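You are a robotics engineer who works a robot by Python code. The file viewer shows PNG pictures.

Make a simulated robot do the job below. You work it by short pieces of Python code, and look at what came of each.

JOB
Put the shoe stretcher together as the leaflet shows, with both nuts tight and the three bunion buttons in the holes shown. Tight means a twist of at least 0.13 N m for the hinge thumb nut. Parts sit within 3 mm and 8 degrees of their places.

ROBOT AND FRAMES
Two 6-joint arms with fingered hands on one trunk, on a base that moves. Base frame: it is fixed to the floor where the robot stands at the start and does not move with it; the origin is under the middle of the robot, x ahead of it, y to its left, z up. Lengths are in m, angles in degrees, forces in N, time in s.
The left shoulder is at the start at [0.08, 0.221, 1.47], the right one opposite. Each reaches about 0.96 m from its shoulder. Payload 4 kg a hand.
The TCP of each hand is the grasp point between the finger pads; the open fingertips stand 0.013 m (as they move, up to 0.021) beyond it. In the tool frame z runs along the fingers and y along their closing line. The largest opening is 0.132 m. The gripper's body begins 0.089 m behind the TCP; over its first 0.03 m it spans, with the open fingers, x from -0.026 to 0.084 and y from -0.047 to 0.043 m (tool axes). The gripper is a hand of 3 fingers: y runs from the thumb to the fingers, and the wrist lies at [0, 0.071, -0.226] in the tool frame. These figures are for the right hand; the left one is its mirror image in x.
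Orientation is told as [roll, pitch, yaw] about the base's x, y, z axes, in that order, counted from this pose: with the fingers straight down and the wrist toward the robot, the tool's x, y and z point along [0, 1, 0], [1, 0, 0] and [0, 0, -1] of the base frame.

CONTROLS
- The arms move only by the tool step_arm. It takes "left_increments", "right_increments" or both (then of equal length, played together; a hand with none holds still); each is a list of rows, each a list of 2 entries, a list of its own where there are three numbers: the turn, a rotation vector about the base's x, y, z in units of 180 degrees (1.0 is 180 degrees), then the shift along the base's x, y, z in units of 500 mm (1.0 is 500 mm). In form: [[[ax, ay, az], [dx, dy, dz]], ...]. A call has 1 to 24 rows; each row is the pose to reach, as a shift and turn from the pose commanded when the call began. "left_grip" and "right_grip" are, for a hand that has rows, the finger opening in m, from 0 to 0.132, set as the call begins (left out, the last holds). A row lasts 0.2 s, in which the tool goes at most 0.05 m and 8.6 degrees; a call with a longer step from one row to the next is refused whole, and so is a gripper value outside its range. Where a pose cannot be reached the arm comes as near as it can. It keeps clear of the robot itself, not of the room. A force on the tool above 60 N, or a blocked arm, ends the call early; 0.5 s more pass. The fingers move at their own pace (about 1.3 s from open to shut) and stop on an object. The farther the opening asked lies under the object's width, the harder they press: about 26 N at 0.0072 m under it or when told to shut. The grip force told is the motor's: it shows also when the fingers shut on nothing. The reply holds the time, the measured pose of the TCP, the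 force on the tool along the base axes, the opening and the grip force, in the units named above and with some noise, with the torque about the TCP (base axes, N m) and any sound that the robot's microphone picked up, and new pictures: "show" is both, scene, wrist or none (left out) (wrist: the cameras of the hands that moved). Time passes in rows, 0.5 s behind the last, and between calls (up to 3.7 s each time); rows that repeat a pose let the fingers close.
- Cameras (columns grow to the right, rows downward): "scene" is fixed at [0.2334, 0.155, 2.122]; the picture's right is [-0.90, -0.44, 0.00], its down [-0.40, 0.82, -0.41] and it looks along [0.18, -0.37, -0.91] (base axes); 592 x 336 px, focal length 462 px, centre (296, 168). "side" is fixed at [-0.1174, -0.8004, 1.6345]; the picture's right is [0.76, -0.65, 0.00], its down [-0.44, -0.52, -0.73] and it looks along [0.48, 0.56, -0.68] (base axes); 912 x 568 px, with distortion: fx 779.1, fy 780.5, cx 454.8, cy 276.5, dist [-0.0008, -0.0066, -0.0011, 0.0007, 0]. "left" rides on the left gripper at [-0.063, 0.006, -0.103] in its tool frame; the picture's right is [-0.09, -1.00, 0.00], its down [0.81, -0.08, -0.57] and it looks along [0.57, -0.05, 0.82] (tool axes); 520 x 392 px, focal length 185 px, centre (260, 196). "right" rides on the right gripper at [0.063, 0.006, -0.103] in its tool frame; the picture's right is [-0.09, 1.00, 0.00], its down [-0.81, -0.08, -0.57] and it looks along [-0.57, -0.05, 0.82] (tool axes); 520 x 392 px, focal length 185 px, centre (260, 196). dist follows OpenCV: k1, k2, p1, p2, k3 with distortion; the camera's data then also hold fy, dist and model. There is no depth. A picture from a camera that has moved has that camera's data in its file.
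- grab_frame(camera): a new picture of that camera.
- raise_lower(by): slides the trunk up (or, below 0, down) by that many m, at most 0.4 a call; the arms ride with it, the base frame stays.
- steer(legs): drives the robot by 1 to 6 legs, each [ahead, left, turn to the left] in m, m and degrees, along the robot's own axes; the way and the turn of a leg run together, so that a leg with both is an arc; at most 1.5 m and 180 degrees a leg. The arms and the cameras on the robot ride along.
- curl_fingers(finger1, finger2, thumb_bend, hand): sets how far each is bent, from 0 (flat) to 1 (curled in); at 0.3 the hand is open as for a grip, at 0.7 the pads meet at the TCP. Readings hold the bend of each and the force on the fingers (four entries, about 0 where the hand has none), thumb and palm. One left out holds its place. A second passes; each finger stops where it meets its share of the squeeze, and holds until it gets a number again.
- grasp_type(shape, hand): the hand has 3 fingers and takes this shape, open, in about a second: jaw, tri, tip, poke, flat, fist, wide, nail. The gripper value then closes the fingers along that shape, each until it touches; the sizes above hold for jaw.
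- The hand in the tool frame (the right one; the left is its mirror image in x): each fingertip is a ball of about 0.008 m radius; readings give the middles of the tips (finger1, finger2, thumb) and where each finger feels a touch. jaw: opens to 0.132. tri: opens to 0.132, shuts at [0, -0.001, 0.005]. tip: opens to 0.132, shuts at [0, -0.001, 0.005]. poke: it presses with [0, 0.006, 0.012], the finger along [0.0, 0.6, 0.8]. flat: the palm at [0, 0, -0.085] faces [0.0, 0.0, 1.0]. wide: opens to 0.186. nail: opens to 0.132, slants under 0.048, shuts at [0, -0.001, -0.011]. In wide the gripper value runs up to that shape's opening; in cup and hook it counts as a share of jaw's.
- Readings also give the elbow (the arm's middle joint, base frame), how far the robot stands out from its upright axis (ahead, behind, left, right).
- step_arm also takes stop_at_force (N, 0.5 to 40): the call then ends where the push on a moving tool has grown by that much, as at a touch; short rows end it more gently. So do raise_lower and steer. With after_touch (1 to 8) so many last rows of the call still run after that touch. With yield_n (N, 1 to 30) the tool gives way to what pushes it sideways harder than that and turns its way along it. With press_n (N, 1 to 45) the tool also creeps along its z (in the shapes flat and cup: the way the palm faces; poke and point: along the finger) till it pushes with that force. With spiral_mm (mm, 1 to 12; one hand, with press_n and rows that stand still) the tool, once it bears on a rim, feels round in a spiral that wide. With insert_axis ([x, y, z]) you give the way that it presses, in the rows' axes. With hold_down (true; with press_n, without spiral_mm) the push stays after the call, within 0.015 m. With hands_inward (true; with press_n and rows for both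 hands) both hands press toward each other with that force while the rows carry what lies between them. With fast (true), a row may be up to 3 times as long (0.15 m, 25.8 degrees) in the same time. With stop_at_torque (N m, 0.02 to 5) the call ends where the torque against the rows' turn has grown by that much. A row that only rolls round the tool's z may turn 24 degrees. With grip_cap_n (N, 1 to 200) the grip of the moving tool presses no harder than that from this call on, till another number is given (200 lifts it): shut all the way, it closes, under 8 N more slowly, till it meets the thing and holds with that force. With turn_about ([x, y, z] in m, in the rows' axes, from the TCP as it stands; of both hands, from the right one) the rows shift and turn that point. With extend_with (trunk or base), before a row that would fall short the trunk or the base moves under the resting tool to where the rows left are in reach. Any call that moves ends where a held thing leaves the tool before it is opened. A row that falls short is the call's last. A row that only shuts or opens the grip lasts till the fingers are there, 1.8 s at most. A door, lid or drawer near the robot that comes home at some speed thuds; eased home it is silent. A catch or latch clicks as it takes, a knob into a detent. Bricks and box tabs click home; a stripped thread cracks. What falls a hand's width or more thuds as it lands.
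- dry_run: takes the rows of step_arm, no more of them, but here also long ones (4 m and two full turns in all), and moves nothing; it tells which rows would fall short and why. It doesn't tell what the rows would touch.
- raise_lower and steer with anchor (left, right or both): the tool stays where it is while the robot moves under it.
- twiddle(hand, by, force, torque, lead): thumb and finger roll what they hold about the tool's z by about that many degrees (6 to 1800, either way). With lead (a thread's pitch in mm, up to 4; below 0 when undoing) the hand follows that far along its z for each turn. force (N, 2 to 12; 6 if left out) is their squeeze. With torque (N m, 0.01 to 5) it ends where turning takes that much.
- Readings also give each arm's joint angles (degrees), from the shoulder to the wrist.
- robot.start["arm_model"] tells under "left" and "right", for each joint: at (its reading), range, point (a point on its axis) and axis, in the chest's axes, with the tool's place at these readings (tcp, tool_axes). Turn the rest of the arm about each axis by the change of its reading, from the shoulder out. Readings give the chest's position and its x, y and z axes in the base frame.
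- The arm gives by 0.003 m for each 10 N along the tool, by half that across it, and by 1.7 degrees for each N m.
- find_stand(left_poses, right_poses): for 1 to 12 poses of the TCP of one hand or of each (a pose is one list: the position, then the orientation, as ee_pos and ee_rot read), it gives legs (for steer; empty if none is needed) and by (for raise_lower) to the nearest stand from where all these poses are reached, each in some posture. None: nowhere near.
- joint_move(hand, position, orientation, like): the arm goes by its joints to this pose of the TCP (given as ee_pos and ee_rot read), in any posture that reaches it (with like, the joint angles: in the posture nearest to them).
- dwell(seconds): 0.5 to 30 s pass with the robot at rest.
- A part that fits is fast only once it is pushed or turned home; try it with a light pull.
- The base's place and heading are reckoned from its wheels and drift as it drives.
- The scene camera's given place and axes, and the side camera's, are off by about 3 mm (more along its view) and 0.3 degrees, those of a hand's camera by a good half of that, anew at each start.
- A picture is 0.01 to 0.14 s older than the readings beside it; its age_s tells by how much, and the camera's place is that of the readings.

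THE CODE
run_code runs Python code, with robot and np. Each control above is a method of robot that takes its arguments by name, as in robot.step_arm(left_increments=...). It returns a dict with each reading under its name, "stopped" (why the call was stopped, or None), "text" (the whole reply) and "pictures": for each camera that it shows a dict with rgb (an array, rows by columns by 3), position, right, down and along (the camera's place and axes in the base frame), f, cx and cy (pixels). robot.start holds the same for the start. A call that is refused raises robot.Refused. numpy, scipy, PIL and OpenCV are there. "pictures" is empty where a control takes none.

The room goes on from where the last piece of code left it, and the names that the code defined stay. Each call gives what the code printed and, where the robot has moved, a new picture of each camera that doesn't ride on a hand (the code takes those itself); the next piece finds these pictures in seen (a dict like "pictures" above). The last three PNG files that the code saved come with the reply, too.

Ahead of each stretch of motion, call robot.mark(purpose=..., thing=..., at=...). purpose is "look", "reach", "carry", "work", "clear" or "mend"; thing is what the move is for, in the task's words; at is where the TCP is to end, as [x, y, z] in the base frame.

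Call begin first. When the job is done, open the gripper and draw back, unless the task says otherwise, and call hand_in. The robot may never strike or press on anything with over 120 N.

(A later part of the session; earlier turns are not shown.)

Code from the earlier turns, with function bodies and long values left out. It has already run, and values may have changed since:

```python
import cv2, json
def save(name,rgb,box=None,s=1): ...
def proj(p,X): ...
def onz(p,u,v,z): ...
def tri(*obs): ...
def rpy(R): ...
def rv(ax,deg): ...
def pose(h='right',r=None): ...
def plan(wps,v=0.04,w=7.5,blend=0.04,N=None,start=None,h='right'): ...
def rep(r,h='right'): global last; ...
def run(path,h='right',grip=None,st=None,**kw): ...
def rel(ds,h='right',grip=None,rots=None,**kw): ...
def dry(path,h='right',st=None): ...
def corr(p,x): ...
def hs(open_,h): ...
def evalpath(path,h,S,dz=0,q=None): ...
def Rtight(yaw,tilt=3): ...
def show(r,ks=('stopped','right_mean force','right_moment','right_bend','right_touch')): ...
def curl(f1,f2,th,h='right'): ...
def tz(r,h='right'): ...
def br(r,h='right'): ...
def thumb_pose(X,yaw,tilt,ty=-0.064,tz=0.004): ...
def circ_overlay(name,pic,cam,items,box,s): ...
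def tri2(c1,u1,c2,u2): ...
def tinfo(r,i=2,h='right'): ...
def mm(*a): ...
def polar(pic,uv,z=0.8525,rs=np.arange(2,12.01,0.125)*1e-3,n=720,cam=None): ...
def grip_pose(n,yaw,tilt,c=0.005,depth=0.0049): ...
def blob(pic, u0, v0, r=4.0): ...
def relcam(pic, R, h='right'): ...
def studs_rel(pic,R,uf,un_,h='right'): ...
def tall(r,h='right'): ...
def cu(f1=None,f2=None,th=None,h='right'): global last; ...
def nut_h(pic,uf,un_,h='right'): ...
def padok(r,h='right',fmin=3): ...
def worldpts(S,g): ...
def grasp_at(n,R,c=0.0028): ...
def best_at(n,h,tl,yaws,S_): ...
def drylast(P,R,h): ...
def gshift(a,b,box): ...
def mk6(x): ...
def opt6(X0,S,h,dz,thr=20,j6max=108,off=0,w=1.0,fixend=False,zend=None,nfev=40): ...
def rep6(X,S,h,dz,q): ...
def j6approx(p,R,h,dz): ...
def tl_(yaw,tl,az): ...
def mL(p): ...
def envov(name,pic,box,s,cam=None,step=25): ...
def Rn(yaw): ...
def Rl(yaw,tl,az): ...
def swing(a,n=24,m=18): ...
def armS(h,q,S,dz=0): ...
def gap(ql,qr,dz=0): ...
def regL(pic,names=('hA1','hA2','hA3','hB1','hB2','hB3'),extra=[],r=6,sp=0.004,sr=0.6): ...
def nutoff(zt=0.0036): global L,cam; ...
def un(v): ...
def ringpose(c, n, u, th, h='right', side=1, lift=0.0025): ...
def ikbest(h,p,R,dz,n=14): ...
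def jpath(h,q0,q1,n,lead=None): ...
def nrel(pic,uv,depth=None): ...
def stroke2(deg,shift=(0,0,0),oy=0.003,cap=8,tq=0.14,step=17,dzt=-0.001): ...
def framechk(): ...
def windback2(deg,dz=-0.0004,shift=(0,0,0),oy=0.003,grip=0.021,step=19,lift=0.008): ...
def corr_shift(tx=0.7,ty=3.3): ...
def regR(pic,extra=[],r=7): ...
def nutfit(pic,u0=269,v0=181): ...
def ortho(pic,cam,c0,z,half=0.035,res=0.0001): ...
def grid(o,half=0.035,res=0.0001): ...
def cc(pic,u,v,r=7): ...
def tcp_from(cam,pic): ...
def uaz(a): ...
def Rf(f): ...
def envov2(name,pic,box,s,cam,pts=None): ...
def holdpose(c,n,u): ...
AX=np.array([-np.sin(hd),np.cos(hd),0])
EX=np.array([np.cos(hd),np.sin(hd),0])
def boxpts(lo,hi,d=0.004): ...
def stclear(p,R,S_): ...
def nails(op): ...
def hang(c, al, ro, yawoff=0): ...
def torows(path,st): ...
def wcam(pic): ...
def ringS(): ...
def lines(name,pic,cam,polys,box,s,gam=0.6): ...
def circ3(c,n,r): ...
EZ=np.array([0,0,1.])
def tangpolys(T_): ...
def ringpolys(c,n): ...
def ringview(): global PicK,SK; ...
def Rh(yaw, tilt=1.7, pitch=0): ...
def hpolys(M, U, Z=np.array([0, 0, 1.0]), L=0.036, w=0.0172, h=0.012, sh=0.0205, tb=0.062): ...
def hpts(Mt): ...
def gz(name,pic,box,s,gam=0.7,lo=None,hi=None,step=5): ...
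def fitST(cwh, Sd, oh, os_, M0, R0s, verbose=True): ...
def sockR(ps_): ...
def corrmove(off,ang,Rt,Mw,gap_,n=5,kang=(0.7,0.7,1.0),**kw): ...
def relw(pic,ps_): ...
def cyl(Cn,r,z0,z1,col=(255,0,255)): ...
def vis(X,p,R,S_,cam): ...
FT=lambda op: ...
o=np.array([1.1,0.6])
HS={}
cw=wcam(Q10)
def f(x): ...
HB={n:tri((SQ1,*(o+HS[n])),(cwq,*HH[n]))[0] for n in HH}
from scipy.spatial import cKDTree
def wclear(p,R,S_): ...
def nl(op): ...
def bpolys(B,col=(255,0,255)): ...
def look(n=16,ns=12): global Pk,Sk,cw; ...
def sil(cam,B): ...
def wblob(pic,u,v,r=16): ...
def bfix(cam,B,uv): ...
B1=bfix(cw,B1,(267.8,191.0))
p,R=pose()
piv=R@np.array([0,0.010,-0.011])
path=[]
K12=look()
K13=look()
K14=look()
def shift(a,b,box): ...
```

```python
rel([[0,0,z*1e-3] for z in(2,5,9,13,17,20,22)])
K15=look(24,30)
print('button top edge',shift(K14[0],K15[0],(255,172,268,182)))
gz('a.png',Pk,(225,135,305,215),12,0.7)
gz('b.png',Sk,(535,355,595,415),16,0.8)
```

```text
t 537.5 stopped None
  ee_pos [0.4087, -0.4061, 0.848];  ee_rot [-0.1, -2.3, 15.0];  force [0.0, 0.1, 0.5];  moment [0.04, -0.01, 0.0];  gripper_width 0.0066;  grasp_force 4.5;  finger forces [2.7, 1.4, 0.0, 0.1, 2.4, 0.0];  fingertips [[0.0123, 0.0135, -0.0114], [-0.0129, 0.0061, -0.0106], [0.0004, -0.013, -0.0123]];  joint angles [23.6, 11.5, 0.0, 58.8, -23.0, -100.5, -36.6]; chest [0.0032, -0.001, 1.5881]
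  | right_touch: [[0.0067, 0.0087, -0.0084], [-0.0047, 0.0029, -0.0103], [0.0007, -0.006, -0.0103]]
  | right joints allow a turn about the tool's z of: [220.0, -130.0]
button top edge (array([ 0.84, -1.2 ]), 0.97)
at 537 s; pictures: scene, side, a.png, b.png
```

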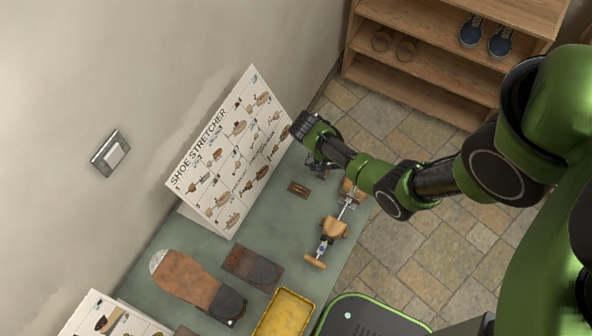

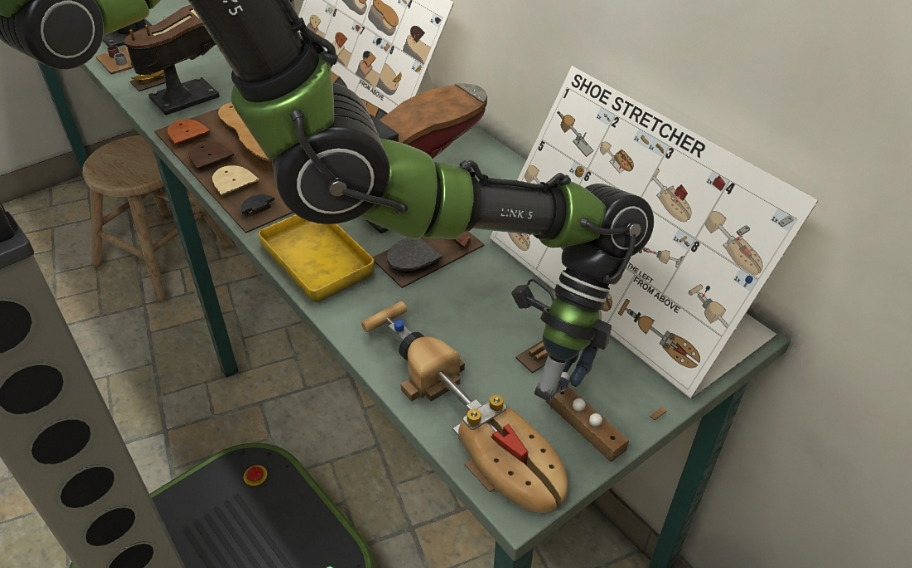

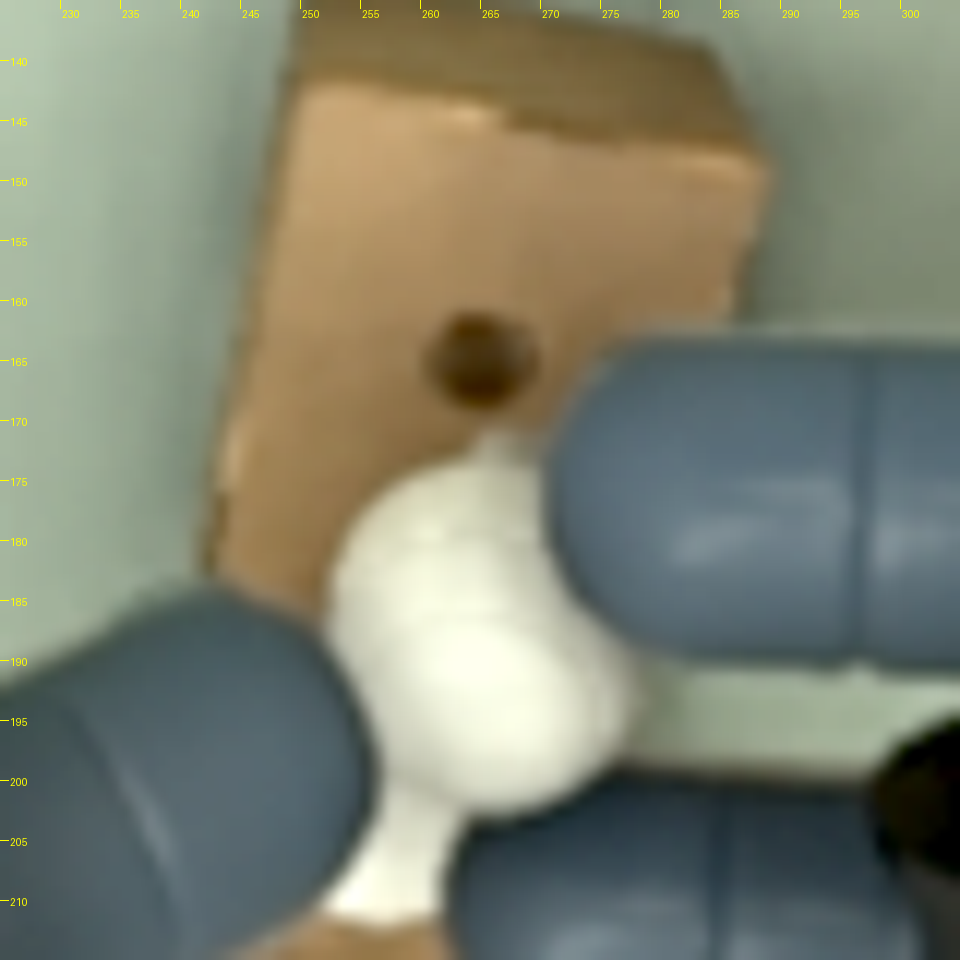

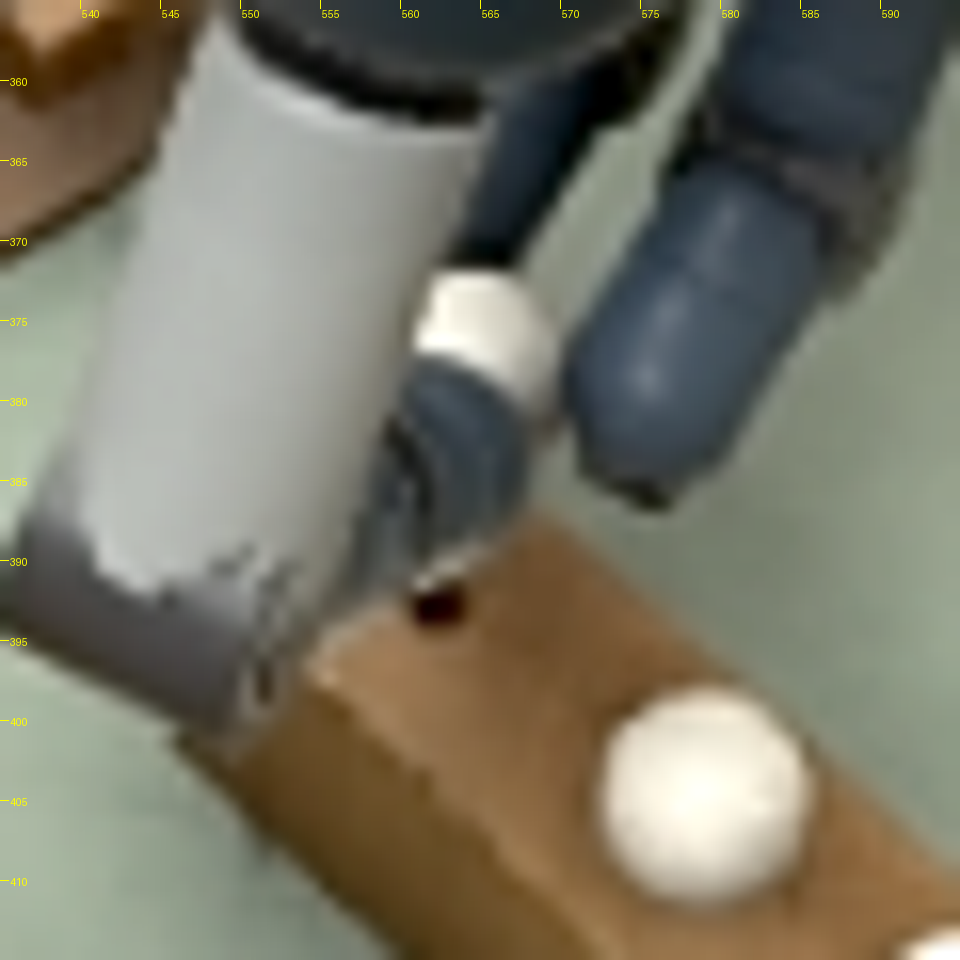

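```python
def hsn(y1,y2,yt):
    S=[]
    def cap(a,b,r0,r1,n=6):
        for u in np.linspace(0,1,n): S.append(np.r_[np.array(a)*(1-u)+np.array(b)*u,r0*(1-u)+r1*u])
    for x,y in((0.012,y1),(-0.012,y2)):
        cap([x,y,-0.011],[x,y+0.027,-0.020],0.008,0.0105);cap([x,y+0.027,-0.020],[x,0.055,-0.052],0.0105,0.012);cap([x,0.055,-0.052],[x,0.03,-0.09],0.012,0.013)
        for dx in(-0.0045,0,0.0045): S.append(np.r_[x+dx,y-0.006,-0.003,0.0003])
    cap([0,yt,-0.012],[0,yt-0.022,-0.029],0.008,0.0115);cap([0,yt-0.022,-0.029],[0,-0.03,-0.09],0.0115,0.013)
    for dx in(-0.0045,0,0.0045): S.append(np.r_[dx,yt+0.002,-0.002,0.0003])
    return np.vstack([S,hs(0.01,'right')[42:]])
Sn=hsn(0.0135,0.006,-0.013);Sno=hsn(0.016,0.016,-0.017)
p,R=pose()
Bh=bfix(cw,p+R@np.array([0.0005,0.002,-0.003]),(265.2,188.1));print('base in tool',(R.T@(Bh-p)*1e3).round(1))
for L in(0.010,0.012,0.014,0.016):
    T_=onz(cw,266.8,173.4,Bh[2]-L);print(L,((T_-Bh)*1e3).round(1),(R.T@(T_-p)*1e3).round(1))
for z in(0.822,0.823,0.8245): print('hole',((onz(cw,265.2,165,z)-Bh)*1e3).round(1))
print(tri((Sk,*(o+[562.2,392.6])),(cw,265.2,165)))
def btnclear(p,R,S_,Bs):
    Xs=S_[:,:3]@R.T+p;return min([(np.linalg.norm(Xs-(b+[0,0,0.004]),axis=1)-S_[:,3]-0.0085).min()*1e3 for b in Bs]+[99])
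for n,yws in(('hB1',(30,40,50,60,70,80,90)),('hA2',(-105,-90,-75,-60,0,15,90,100,110,120)),('hB3',(0,15,30,60,90))):
    print(n)
    for yw in yws:
        R_=Rtight(yw,2.3);p_=HB[n]-R_@[0.0015,0.002,-0.003];m,q=ikbest('right',p_+[0,0,0.02],R_,0,n=3)
        print('  ',yw,'m %.0f'%m,'wedge %.1f open %.1f'%(wclear(p_,R_,Sn),wclear(p_,R_,Sno)),'others',[round(btnclear(p_,R_,Sno,[HB[k]])) for k in('hB1','hA2','hB3') if k!=n],'vis %.0f'%vis(HB[n]+[0,0,0.003],p_+[0,0,0.017],R_,Sn,Sk['position']))
```

```text
base in tool [ 0.7  1.2 -3. ]
0.01 [  1.5   3.1 -10. ] [3.4 3.1 7. ]
0.012 [  1.8   2.1 -12. ] [2.3 3.  9. ]
0.014 [  2.2   1.1 -14. ] [ 1.2  3.  11.1]
0.016 [  2.5   0.1 -16. ] [ 0.1  3.  13.1]
hole [  2.2   0.2 -29.1]
hole [  2.    0.6 -28.1]
hole [  1.8   1.3 -26.6]
(array([ 0.4108, -0.403 ,  0.8258]), [0.0004, 0.0004])
hB1
   30 m 22 wedge -3.4 open -5.1 others [8, 17] vis -7
   40 m 26 wedge -1.4 open -2.8 others [12, 12] vis -10
   50 m 32 wedge 1.7 open 1.0 others [18, 7] vis -4
   60 m 38 wedge 4.4 open 5.1 others [24, 3] vis -1
   70 m 44 wedge 2.2 open 2.4 others [30, 1] vis 1
   80 m 50 wedge -0.9 open -1.0 others [36, 2] vis 4
   90 m 56 wedge -3.9 open -4.3 others [40, 4] vis 6
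hA2
   -105 m 15 wedge 4.5 open 3.1 others [33, 22] vis -5
   -90 m 10 wedge 10.9 open 10.3 others [40, 17] vis -6
   -75 m 6 wedge 7.4 open 9.2 others [36, 10] vis -7
   -60 m 4 wedge 3.4 open 4.7 others [32, 2] vis -7
   0 m 13 wedge -5.9 open -6.7 others [5, 0] vis 1
   15 m 19 wedge -5.7 open -5.8 others [5, 7] vis -2
   90 m 51 wedge -2.2 open -3.2 others [25, 25] vis 5
   100 m 46 wedge -0.0 open 0.4 others [29, 21] vis 7
   110 m 31 wedge 1.2 open 3.2 others [31, 16] vis 8
   120 m 13 wedge 2.5 open 6.2 others [34, 11] vis 3
hB3
   0 m 14 wedge 21.7 open 23.0 others [20, 13] vis 0
   15 m 19 wedge 17.7 open 19.2 others [15, 21] vis -4
   30 m 26 wedge 13.9 open 14.8 others [8, 28] vis -8
   60 m 42 wedge 5.8 open 5.9 others [-3, 26] vis -0
   90 m 59 wedge -3.9 open -4.4 others [-3, 16] vis 6
at 537 s; pictures: none, as the robot has not moved
```

```python
n1=onz(Sk,474.2,416.5,0.853);n2=onz(Sk,496.5,402.2,0.853);print(n1,n2)
pts=[]
for n_ in(n1,n2):
    for z in np.arange(0.842,0.8535,0.001):
        pts+=list(circ3(np.array([n_[0],n_[1],z]),EZ,0.009))
    for r in(0.002,0.004,0.006,0.008): pts+=list(circ3(np.array([n_[0],n_[1],0.857 if r<0.003 else 0.853]),EZ,r))
for a in np.linspace(-0.032,0.032,40):
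    for b in np.linspace(-0.011,0.011,12): q_=(n1+n2)/2+EX*a+AX*b;q_[2]=0.842;pts.append(q_)
tN=cKDTree(pts)
def nclear(p,R,S_): Xs=S_[:,:3]@R.T+p;return (tN.query(Xs)[0]-S_[:,3]).min()*1e3
TIPb=np.array([0.0023,0.0030,0.009])
for yw in(52,56,60,64):
    R_=Rtight(yw,-2.5);p_=HB['hB1']-R_@TIPb-[0,0,0.0145]
    print(yw,'wedge %.1f %.1f nuts %.1f %.1f'%(wclear(p_,R_,Sn),wclear(p_,R_,Sno),nclear(p_,R_,Sn),nclear(p_,R_,Sno)))
Rq=Rtight(57,-2.5);pq=HB['hB1']+[0,0,0.011]-Rq@TIPb;print(pq)
path=plan([(np.array([0.400,-0.408,0.857]),Rtight(20,2)),(pq+[0.012,0.003,0.005],Rtight(54,-2.2)),(pq,Rq)],v=0.014,w=5.5,blend=0.012)
qs=evalpath(path,'right',Sn);print([(round(wclear(p,R,Sn)),round(nclear(p,R,Sn))) for p,R in path]);print(dry(path))
```

```text
[ 0.2826 -0.37    0.853 ] [ 0.3186 -0.3716  0.853 ]
52 wedge 3.2 2.5 nuts 4.8 4.8
56 wedge 4.7 4.2 nuts 2.3 2.0
60 wedge 5.3 6.0 nuts 0.1 -0.6
64 wedge 4.3 4.9 nuts -1.7 -3.0
[ 0.3273 -0.4332  0.8532]
n 10 margin [14, 15, 17, 19, 21, 23, 26, 30, 32, 33]
 clear [120, 129, 138, 147, 156, 165, 174, 185, 192, 195] arm 163
[(58, 52), (56, 54), (52, 53), (48, 48), (45, 41), (41, 36), (35, 32), (26, 27), (19, 20), (15, 17)]
every row is in reach
at 537 s; pictures: scene, side
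```

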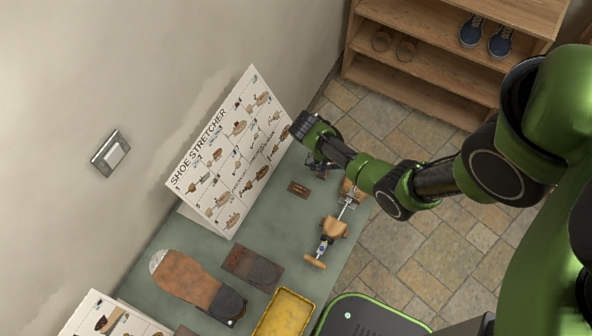

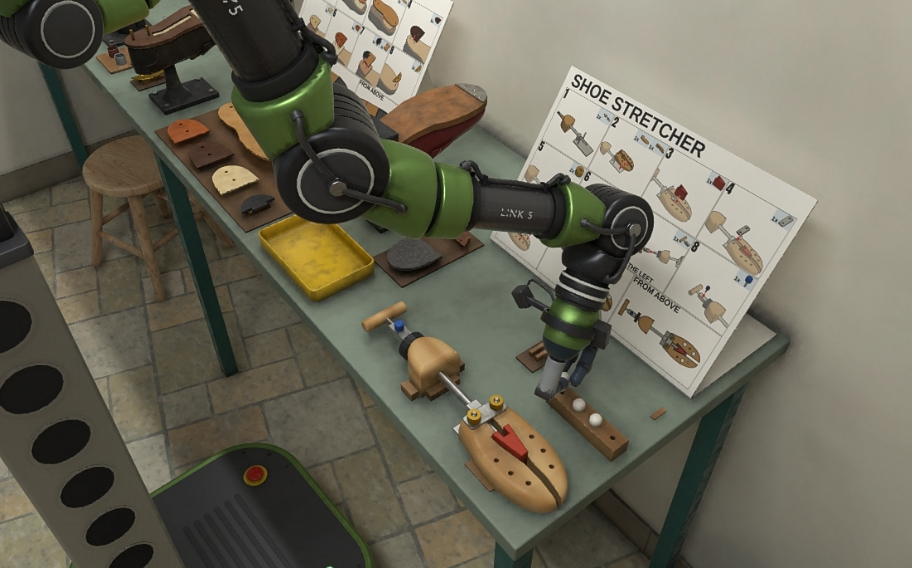

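```python
Rq=Rtight(53,-2.5);pq=HB['hB1']+[0,0,0.011]-Rq@TIPb
path=plan([(np.array([0.400,-0.408,0.857]),Rtight(20,2)),(pq+[0.012,0.003,0.005],Rtight(50,-2.2)),(pq,Rq)],v=0.014,w=5.5,blend=0.012)
robot.mark(purpose='carry',thing='bunion button',at=(pq-[0,0,0.025]).round(4).tolist())
run(path)
K16=look(24,30)
gz('a.png',Pk,(225,135,305,215),12,0.7)
gz('b.png',Sk,(495,390,565,460),14,0.8)
gz('c.png',Pk,(252,152,282,182),30,1.0)
```

```text
t 539.8 stopped None
  ee_pos [0.3265, -0.4342, 0.8512];  ee_rot [-0.1, 2.5, 53.3];  force [-0.5, 0.3, -0.4];  moment [0.01, 0.03, -0.02];  gripper_width 0.0066;  grasp_force 4.4;  finger forces [2.6, 1.4, 0.0, 0.0, 2.4, 0.1];  fingertips [[0.0123, 0.0135, -0.0114], [-0.0129, 0.0061, -0.0106], [0.0004, -0.013, -0.0123]];  joint angles [26.8, -4.0, 0.0, 77.3, -42.0, -84.2, -71.3]; chest [0.0025, -0.0007, 1.5881]
  | right_touch: [[0.0069, 0.008, -0.0093], [-0.0055, 0.0031, -0.0102], [0.001, -0.0058, -0.0097]]
  | right joints allow a turn about the tool's z of: [260.0, -80.0]
at 540 s; pictures: scene, side, a.png, b.png, c.png
```

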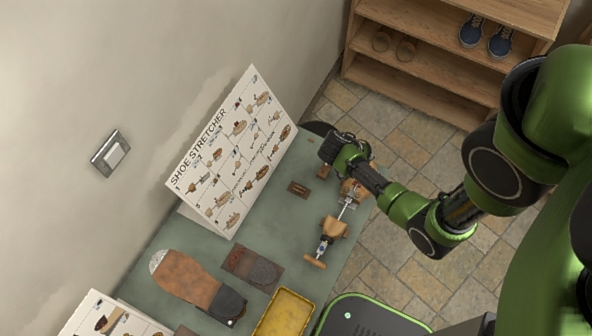

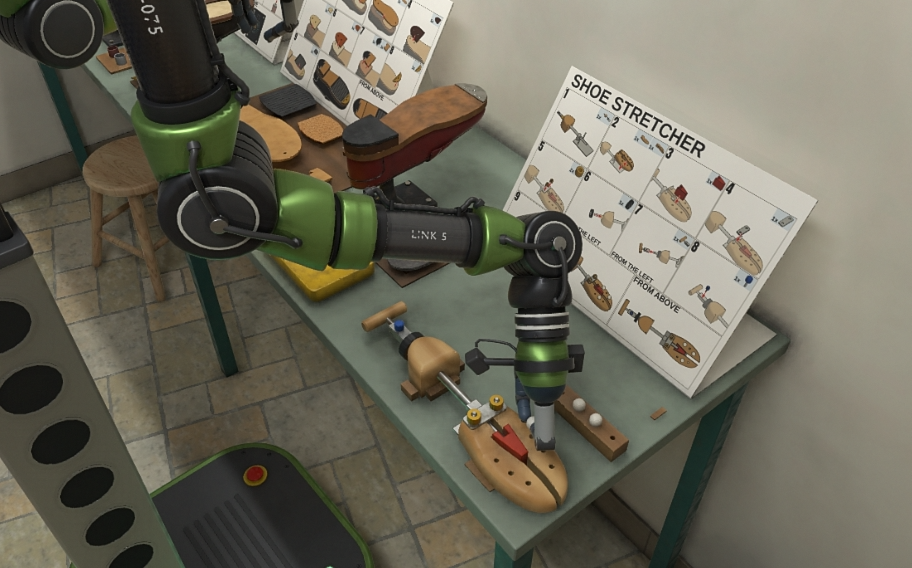

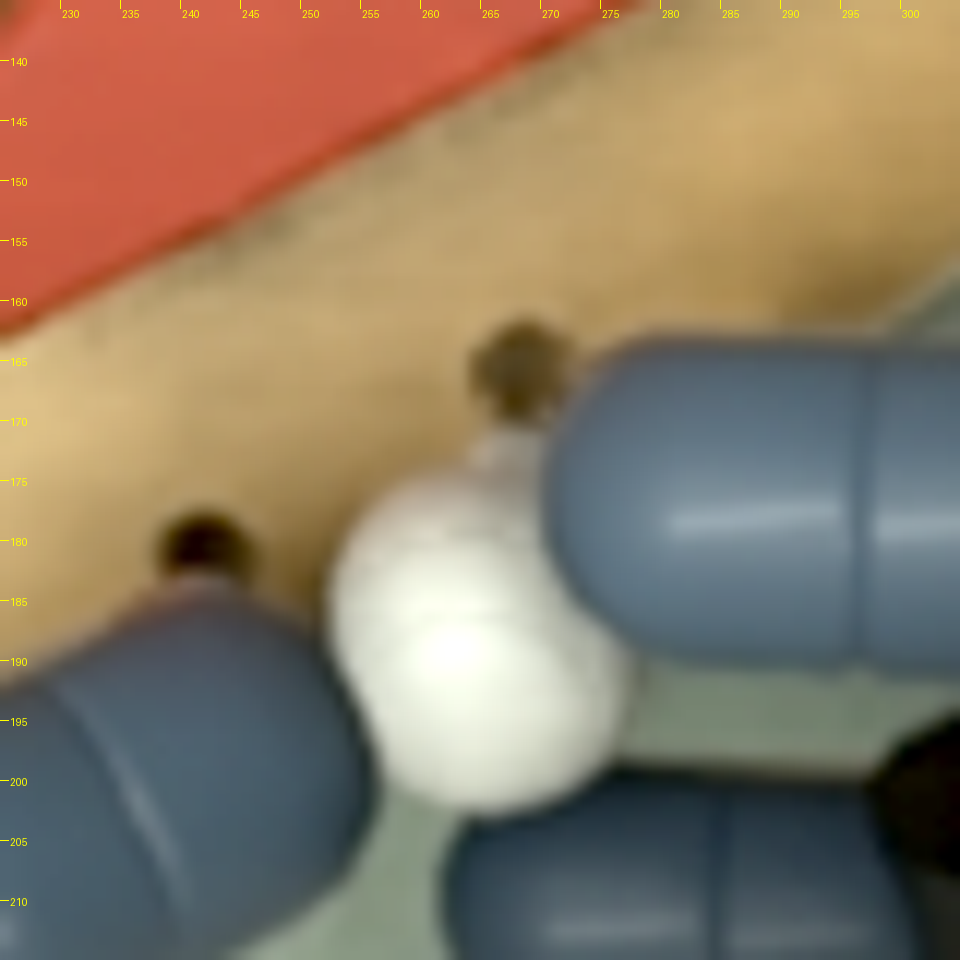

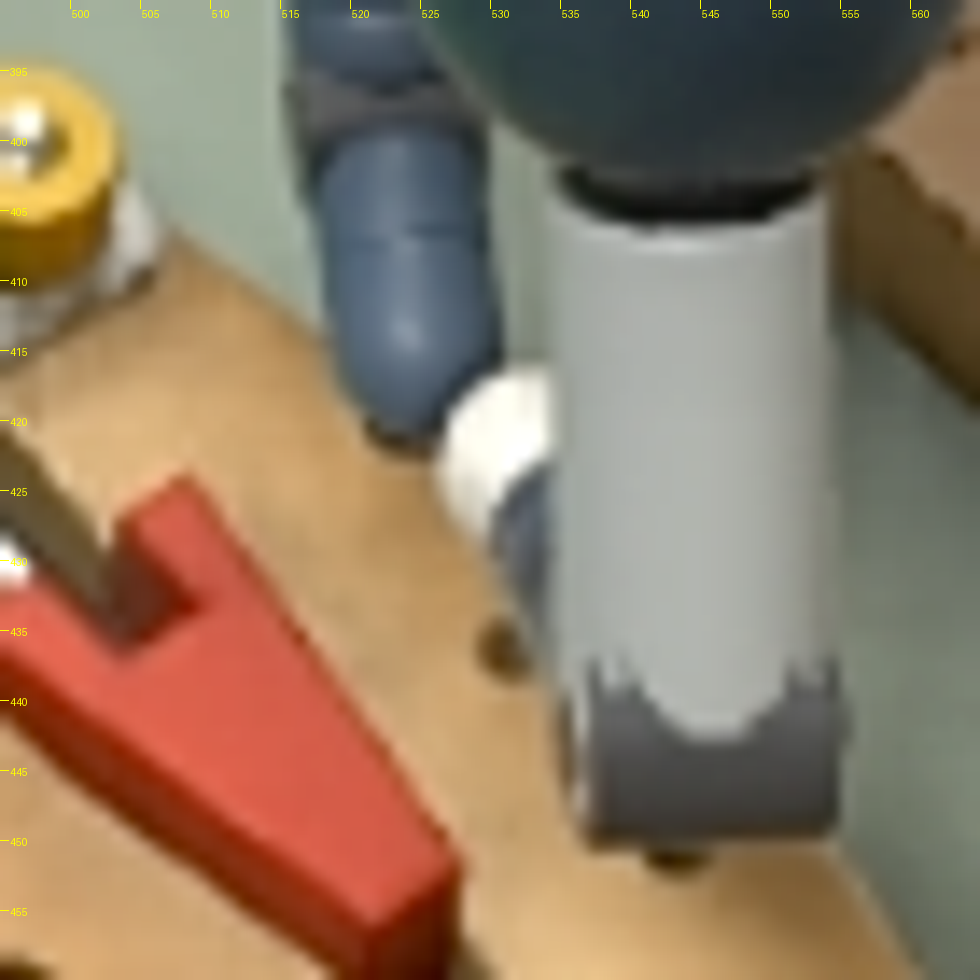

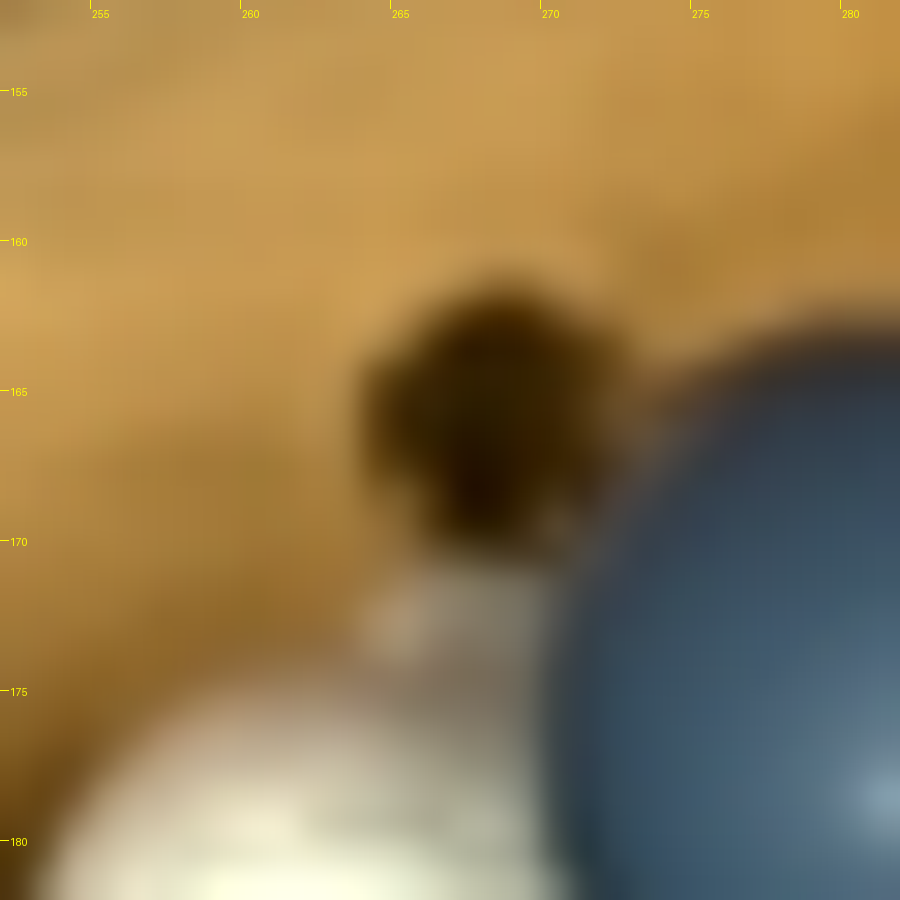

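```python
p,R=pose()
h1=tri((Sk,*(o+HS['hB1'])),(cw,268.5,165.9));h2=tri((Sk,*(o+HS['hB2'])),(cw,242.1,181.3));print(h1,h2)
tip=p+R@TIPb;print('tip',tip.round(4),proj(cw,tip))
for z in(0.8331,h1[0][2]): d=onz(cw,268.5,165.9,z)-tip;print((d*1e3).round(1),(R.T@np.r_[d[:2],0]*1e3).round(1))
# button head seen from the side
for L in(0.0145,):
    base=tip+[0,0,L];print(sil(Sk,base)[0]-o, sil(cw,base)[0])
lines('a.png',Sk,corr(Sk,np.zeros(6)),bpolys(base)+[([tip,base],(0,255,255))],(515,405,550,445),24,gam=0.9)
```

```text
(array([ 0.3266, -0.4294,  0.8327]), [0.0004, 0.0004]) (array([ 0.3233, -0.453 ,  0.8323]), [0.0002, 0.0002])
tip [ 0.3262 -0.4307  0.8421] [266.7605 173.4011]
[-0.1  1.6 -9. ] [ 1.1  1.2 -0.1]
[ 0.   1.5 -9.4] [ 0.9  1.2 -0.1]
[533.4306 424.2413] [266.3019 188.0214]
at 540 s; pictures: a.png
```

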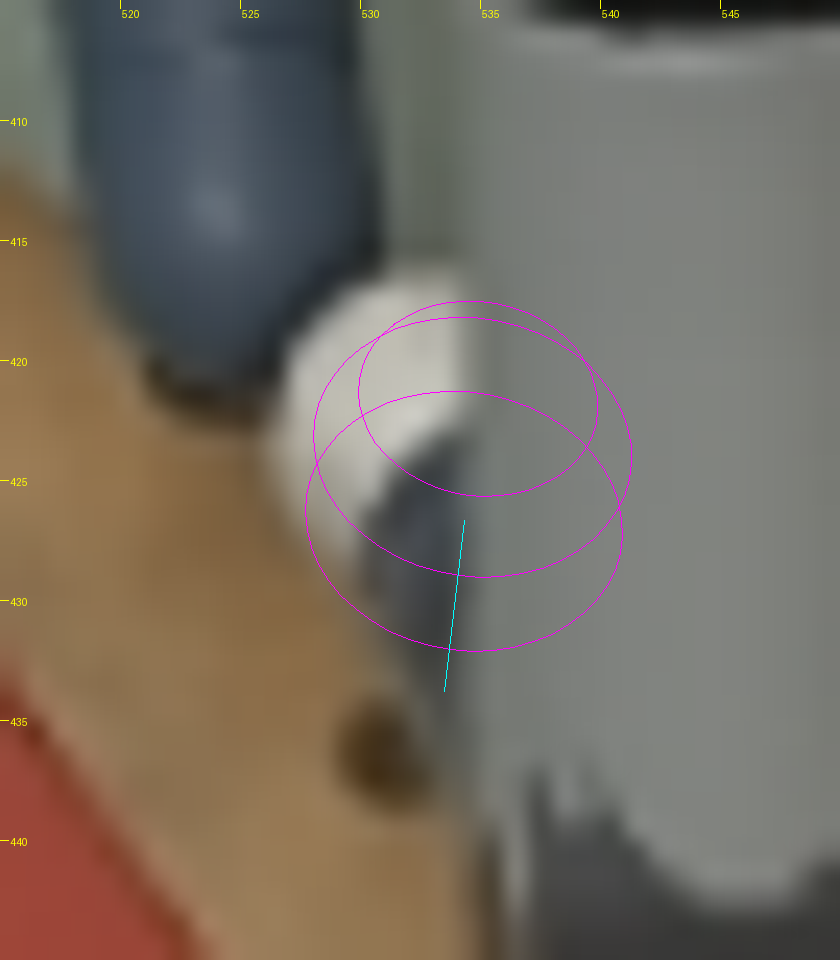

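```python
d=np.array([0.0,0.0015,0])
rel([d*0.6+[0,0,-0.002],d+[0,0,-0.0045],d+[0,0,-0.0062]])
K17=look(30,16)
gz('c.png',Pk,(232,152,282,192),22,1.0)
p,R=pose();tip=p+R@TIPb;print('expected hole px if centred',proj(cw,np.r_[tip[:2],0.8328]),'hB2',proj(cw,np.r_[tip[:2],0.8328]+h2[0]-h1[0]),'height',tip[2]-0.8328)
gz('b.png',Sk,(510,405,555,450),20,0.9)
```

```text
t 540.9 stopped None
  ee_pos [0.3279, -0.4316, 0.8468];  ee_rot [-0.1, 2.5, 53.1];  force [-0.1, 0.1, 0.1];  moment [-0.01, -0.02, 0.02];  gripper_width 0.0061;  grasp_force 4.6;  finger forces [2.9, 1.3, 0.1, 0.0, 2.1, 0.0];  fingertips [[0.0123, 0.0135, -0.0114], [-0.0117, 0.0063, -0.0105], [0.0007, -0.0118, -0.0128]];  joint angles [26.5, -3.6, 0.0, 75.7, -42.0, -83.5, -70.2]; chest [0.0025, -0.0008, 1.5881]
  | right_touch: [[0.0059, 0.0085, -0.0088], [-0.0053, 0.0028, -0.0099], [0.0008, -0.0054, -0.0107]]
  | right joints allow a turn about the tool's z of: [260.0, -80.0]
expected hole px if centred [266.8609 170.0324] hB2 [239.9538 185.4092] height 0.004873711103840828
at 541 s; pictures: scene, side, c.png, b.png
```

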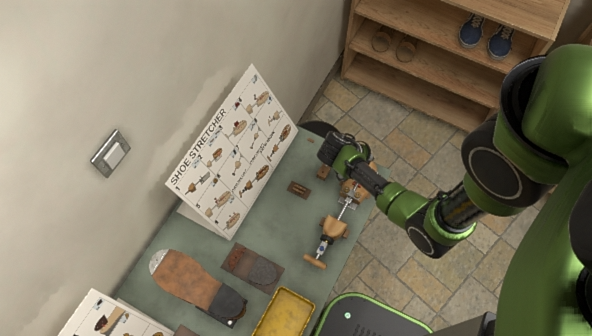

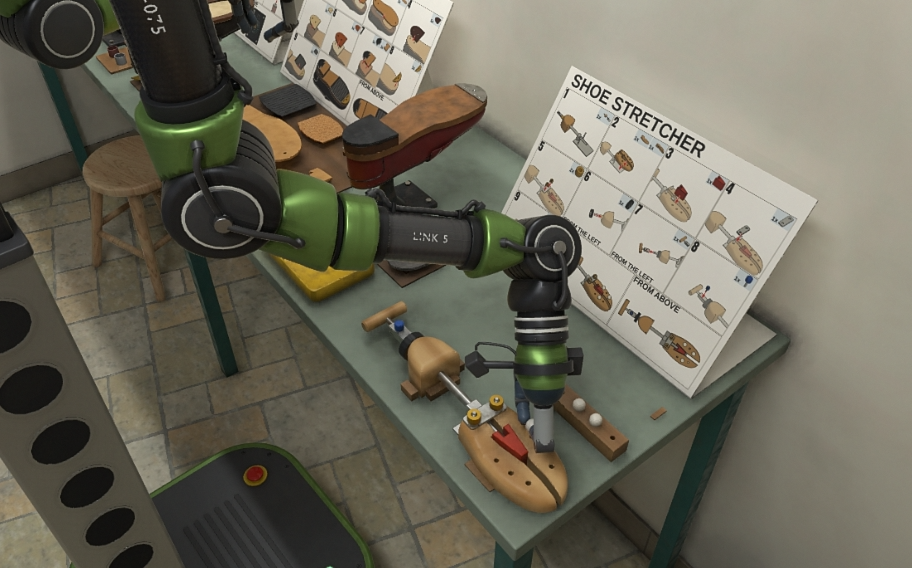

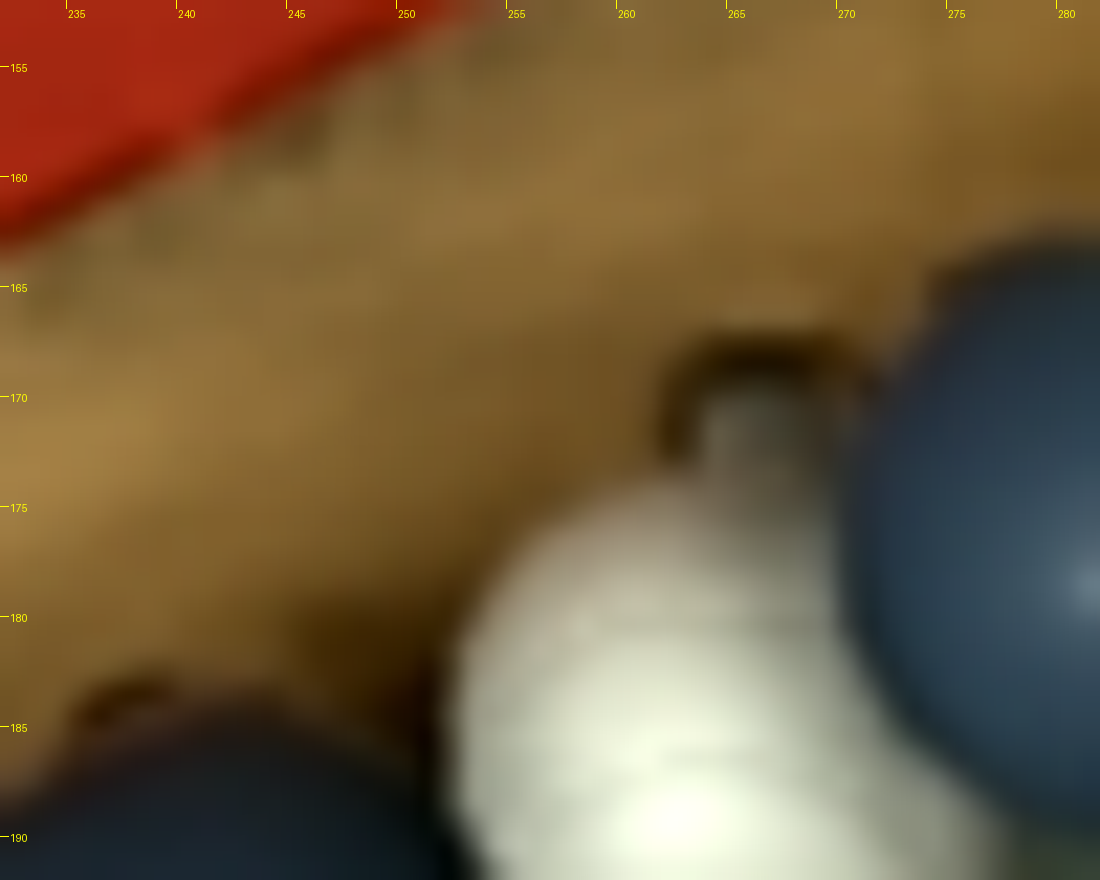

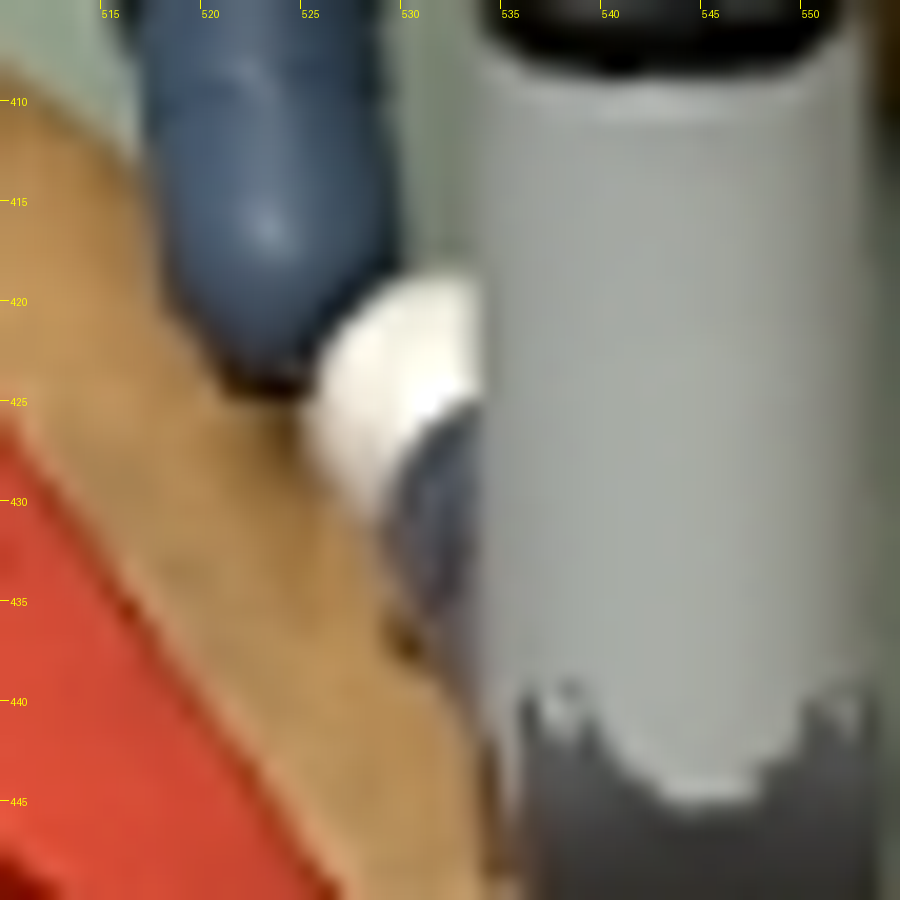

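```python
p0,R=pose();d=R@np.array([-0.0007,0,0]);d[2]=0
zs=[0.8,1.8,3,4.5,6,8,10,12,14,15.5,17,18.5,20,21]
rel([d*min(1,(i+1)/1.5)+[0,0,-z*1e-3] for i,z in enumerate(zs)],stop_at_force=2.5)
print('down',(p0-pose()[0])*1e3)
K18=look()
gz('a.png',Pk,(225,150,305,230),12,0.7)
gz('b.png',Sk,(495,400,565,470),14,0.8)
```

```text
t 544.2 stopped stopped in row 14 (right hand): the force on the tool changed by as much as was asked; the commanded pose now lies on the row's line, as far along as the tool got
  ee_pos [0.3274, -0.4329, 0.8301];  ee_rot [-0.1, 2.5, 53.1];  force [0.3, -1.0, 1.0];  moment [0.03, 0.01, -0.01];  gripper_width 0.0037;  grasp_force 5.5;  finger forces [3.2, 0.6, 0.1, 0.0, 2.4, 0.0];  fingertips [[0.0118, 0.0118, -0.0112], [-0.0123, 0.0039, -0.0115], [0.0001, -0.0111, -0.0141]];  joint angles [26.5, -2.2, 0.0, 71.2, -42.3, -81.2, -68.2]; chest [0.0028, -0.0011, 1.5881]
  | right_touch: [[0.0094, 0.0085, -0.0073], [-0.0055, 0.003, -0.0096], [0.0005, -0.0059, -0.0114]]
  | right joints allow a turn about the tool's z of: [260.0, -80.0]
  | stopped in row 14 (right hand): the force on the tool changed by as much as was asked; the commanded pose now lies on the row's line, as far along as the tool got
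down [ 0.5  1.3 16.7]
at 544 s; pictures: scene, side, a.png, b.png
```

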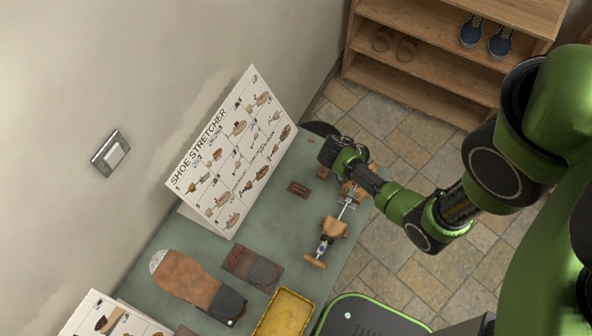

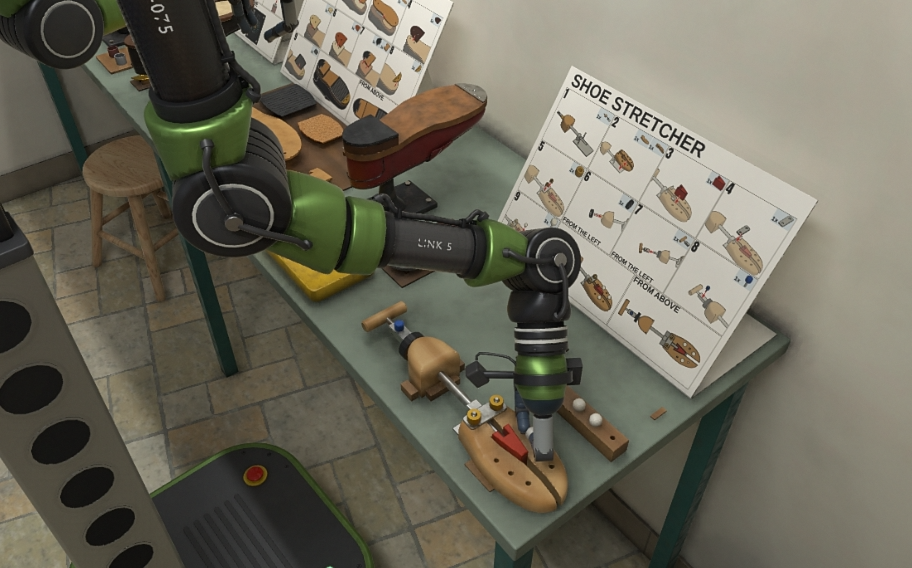

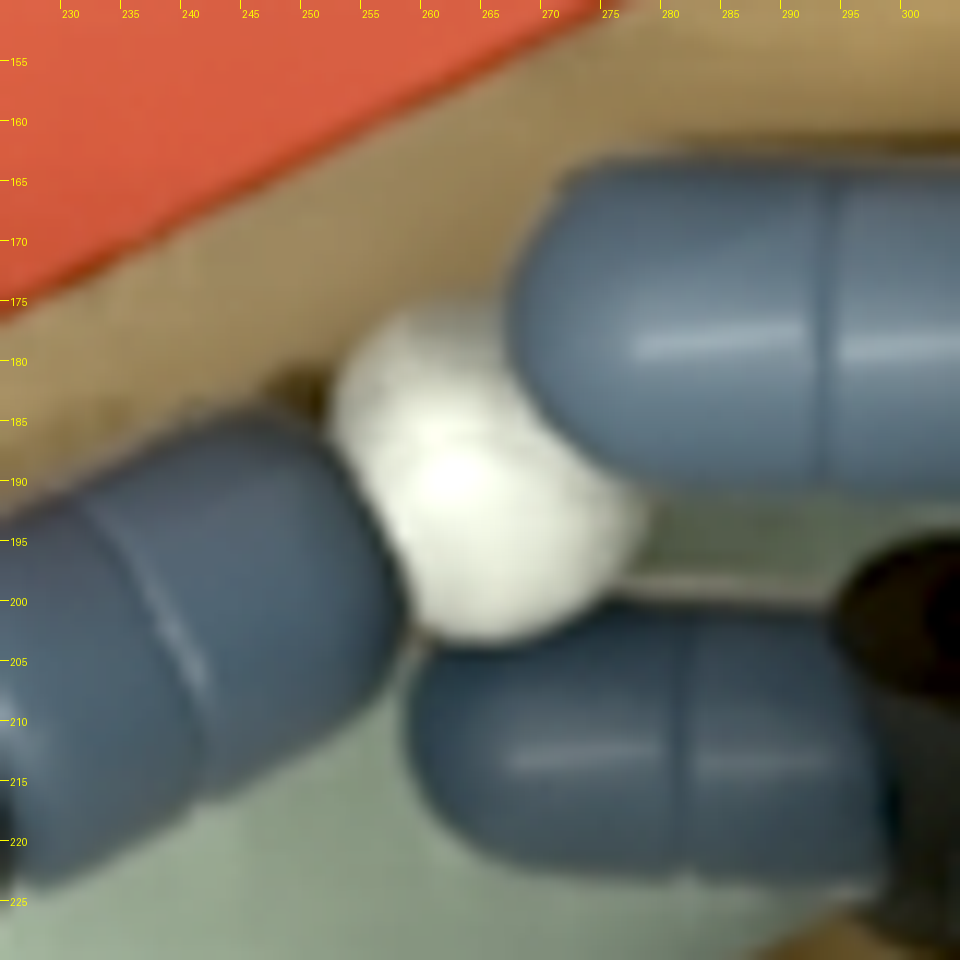

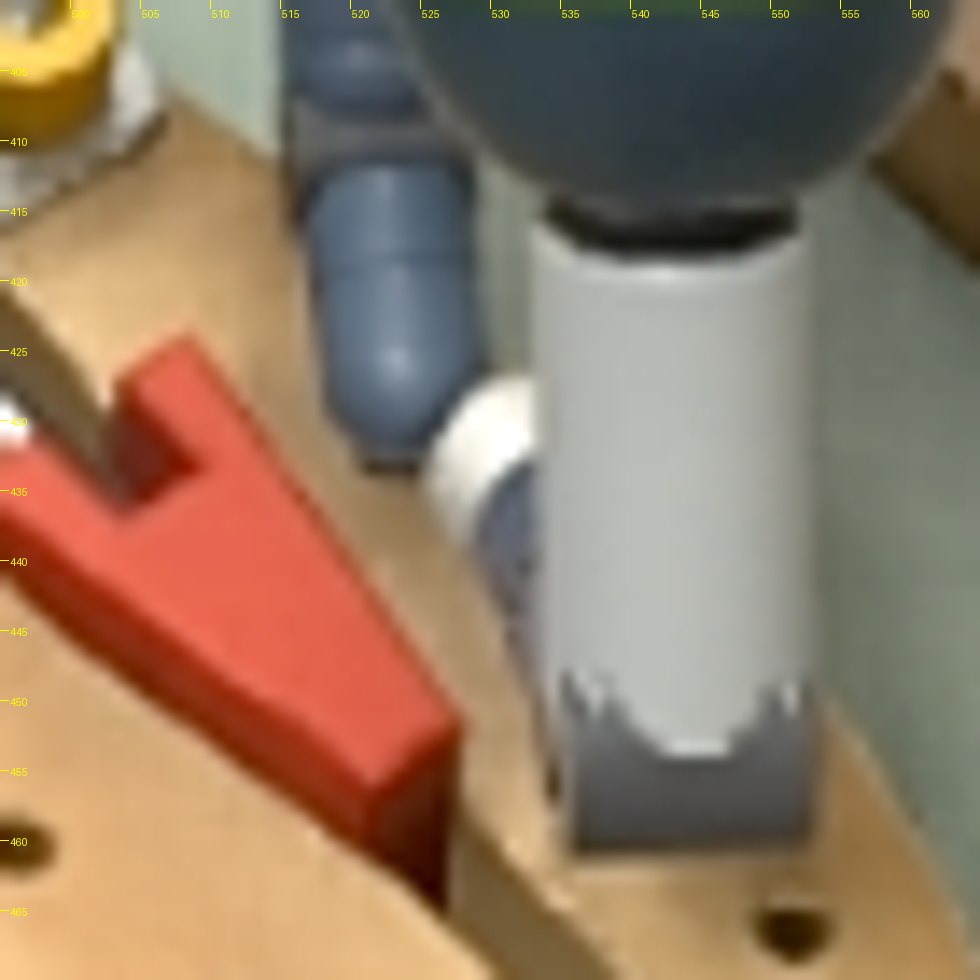

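```python
p,R=pose()
robot.mark(purpose='clear',thing='bunion button',at=(p+[0.002,0,0.024]).round(4).tolist())
rel([[0,0,0.0],[0,0,0.0003],[0,0,0.002],[0,0,0.008],[0.001,0,0.017],[0.002,0,0.024]],grip=0.0135)
K19=look(16,20)
gz('a.png',Pk,(225,135,305,215),12,0.7)
gz('b.png',Sk,(495,400,565,470),14,0.8)
_=framechk()
```

```text
t 546.5 stopped None
  ee_pos [0.3298, -0.4326, 0.8527];  ee_rot [-0.1, 2.5, 53.2];  force [-0.2, -0.4, 0.3];  moment [0.0, -0.02, 0.02];  gripper_width 0.0141;  grasp_force 0.0;  finger forces [0.0, 0.0, 0.0, 0.0, 0.0, 0.0];  fingertips [[0.0125, 0.0151, -0.0103], [-0.0127, 0.0157, -0.0106], [-0.0002, -0.0165, -0.0116]];  joint angles [26.4, -3.7, 0.0, 77.1, -41.9, -84.5, -71.0]; chest [0.0025, -0.0007, 1.5881]
  | right joints allow a turn about the tool's z of: [260.0, -80.0]
{'tang': [4.6, 1.7], 'hA1': [-0.4, -0.5], 'hA2': [-0.8, -0.5], 'hA3': [-0.8, -0.5], 'hB1': [6.3, 2.3], 'hB2': [-0.9, -1.1], 'hB3': [-1.4, -0.7]}
at 546 s; pictures: scene, side, a.png, b.png
```

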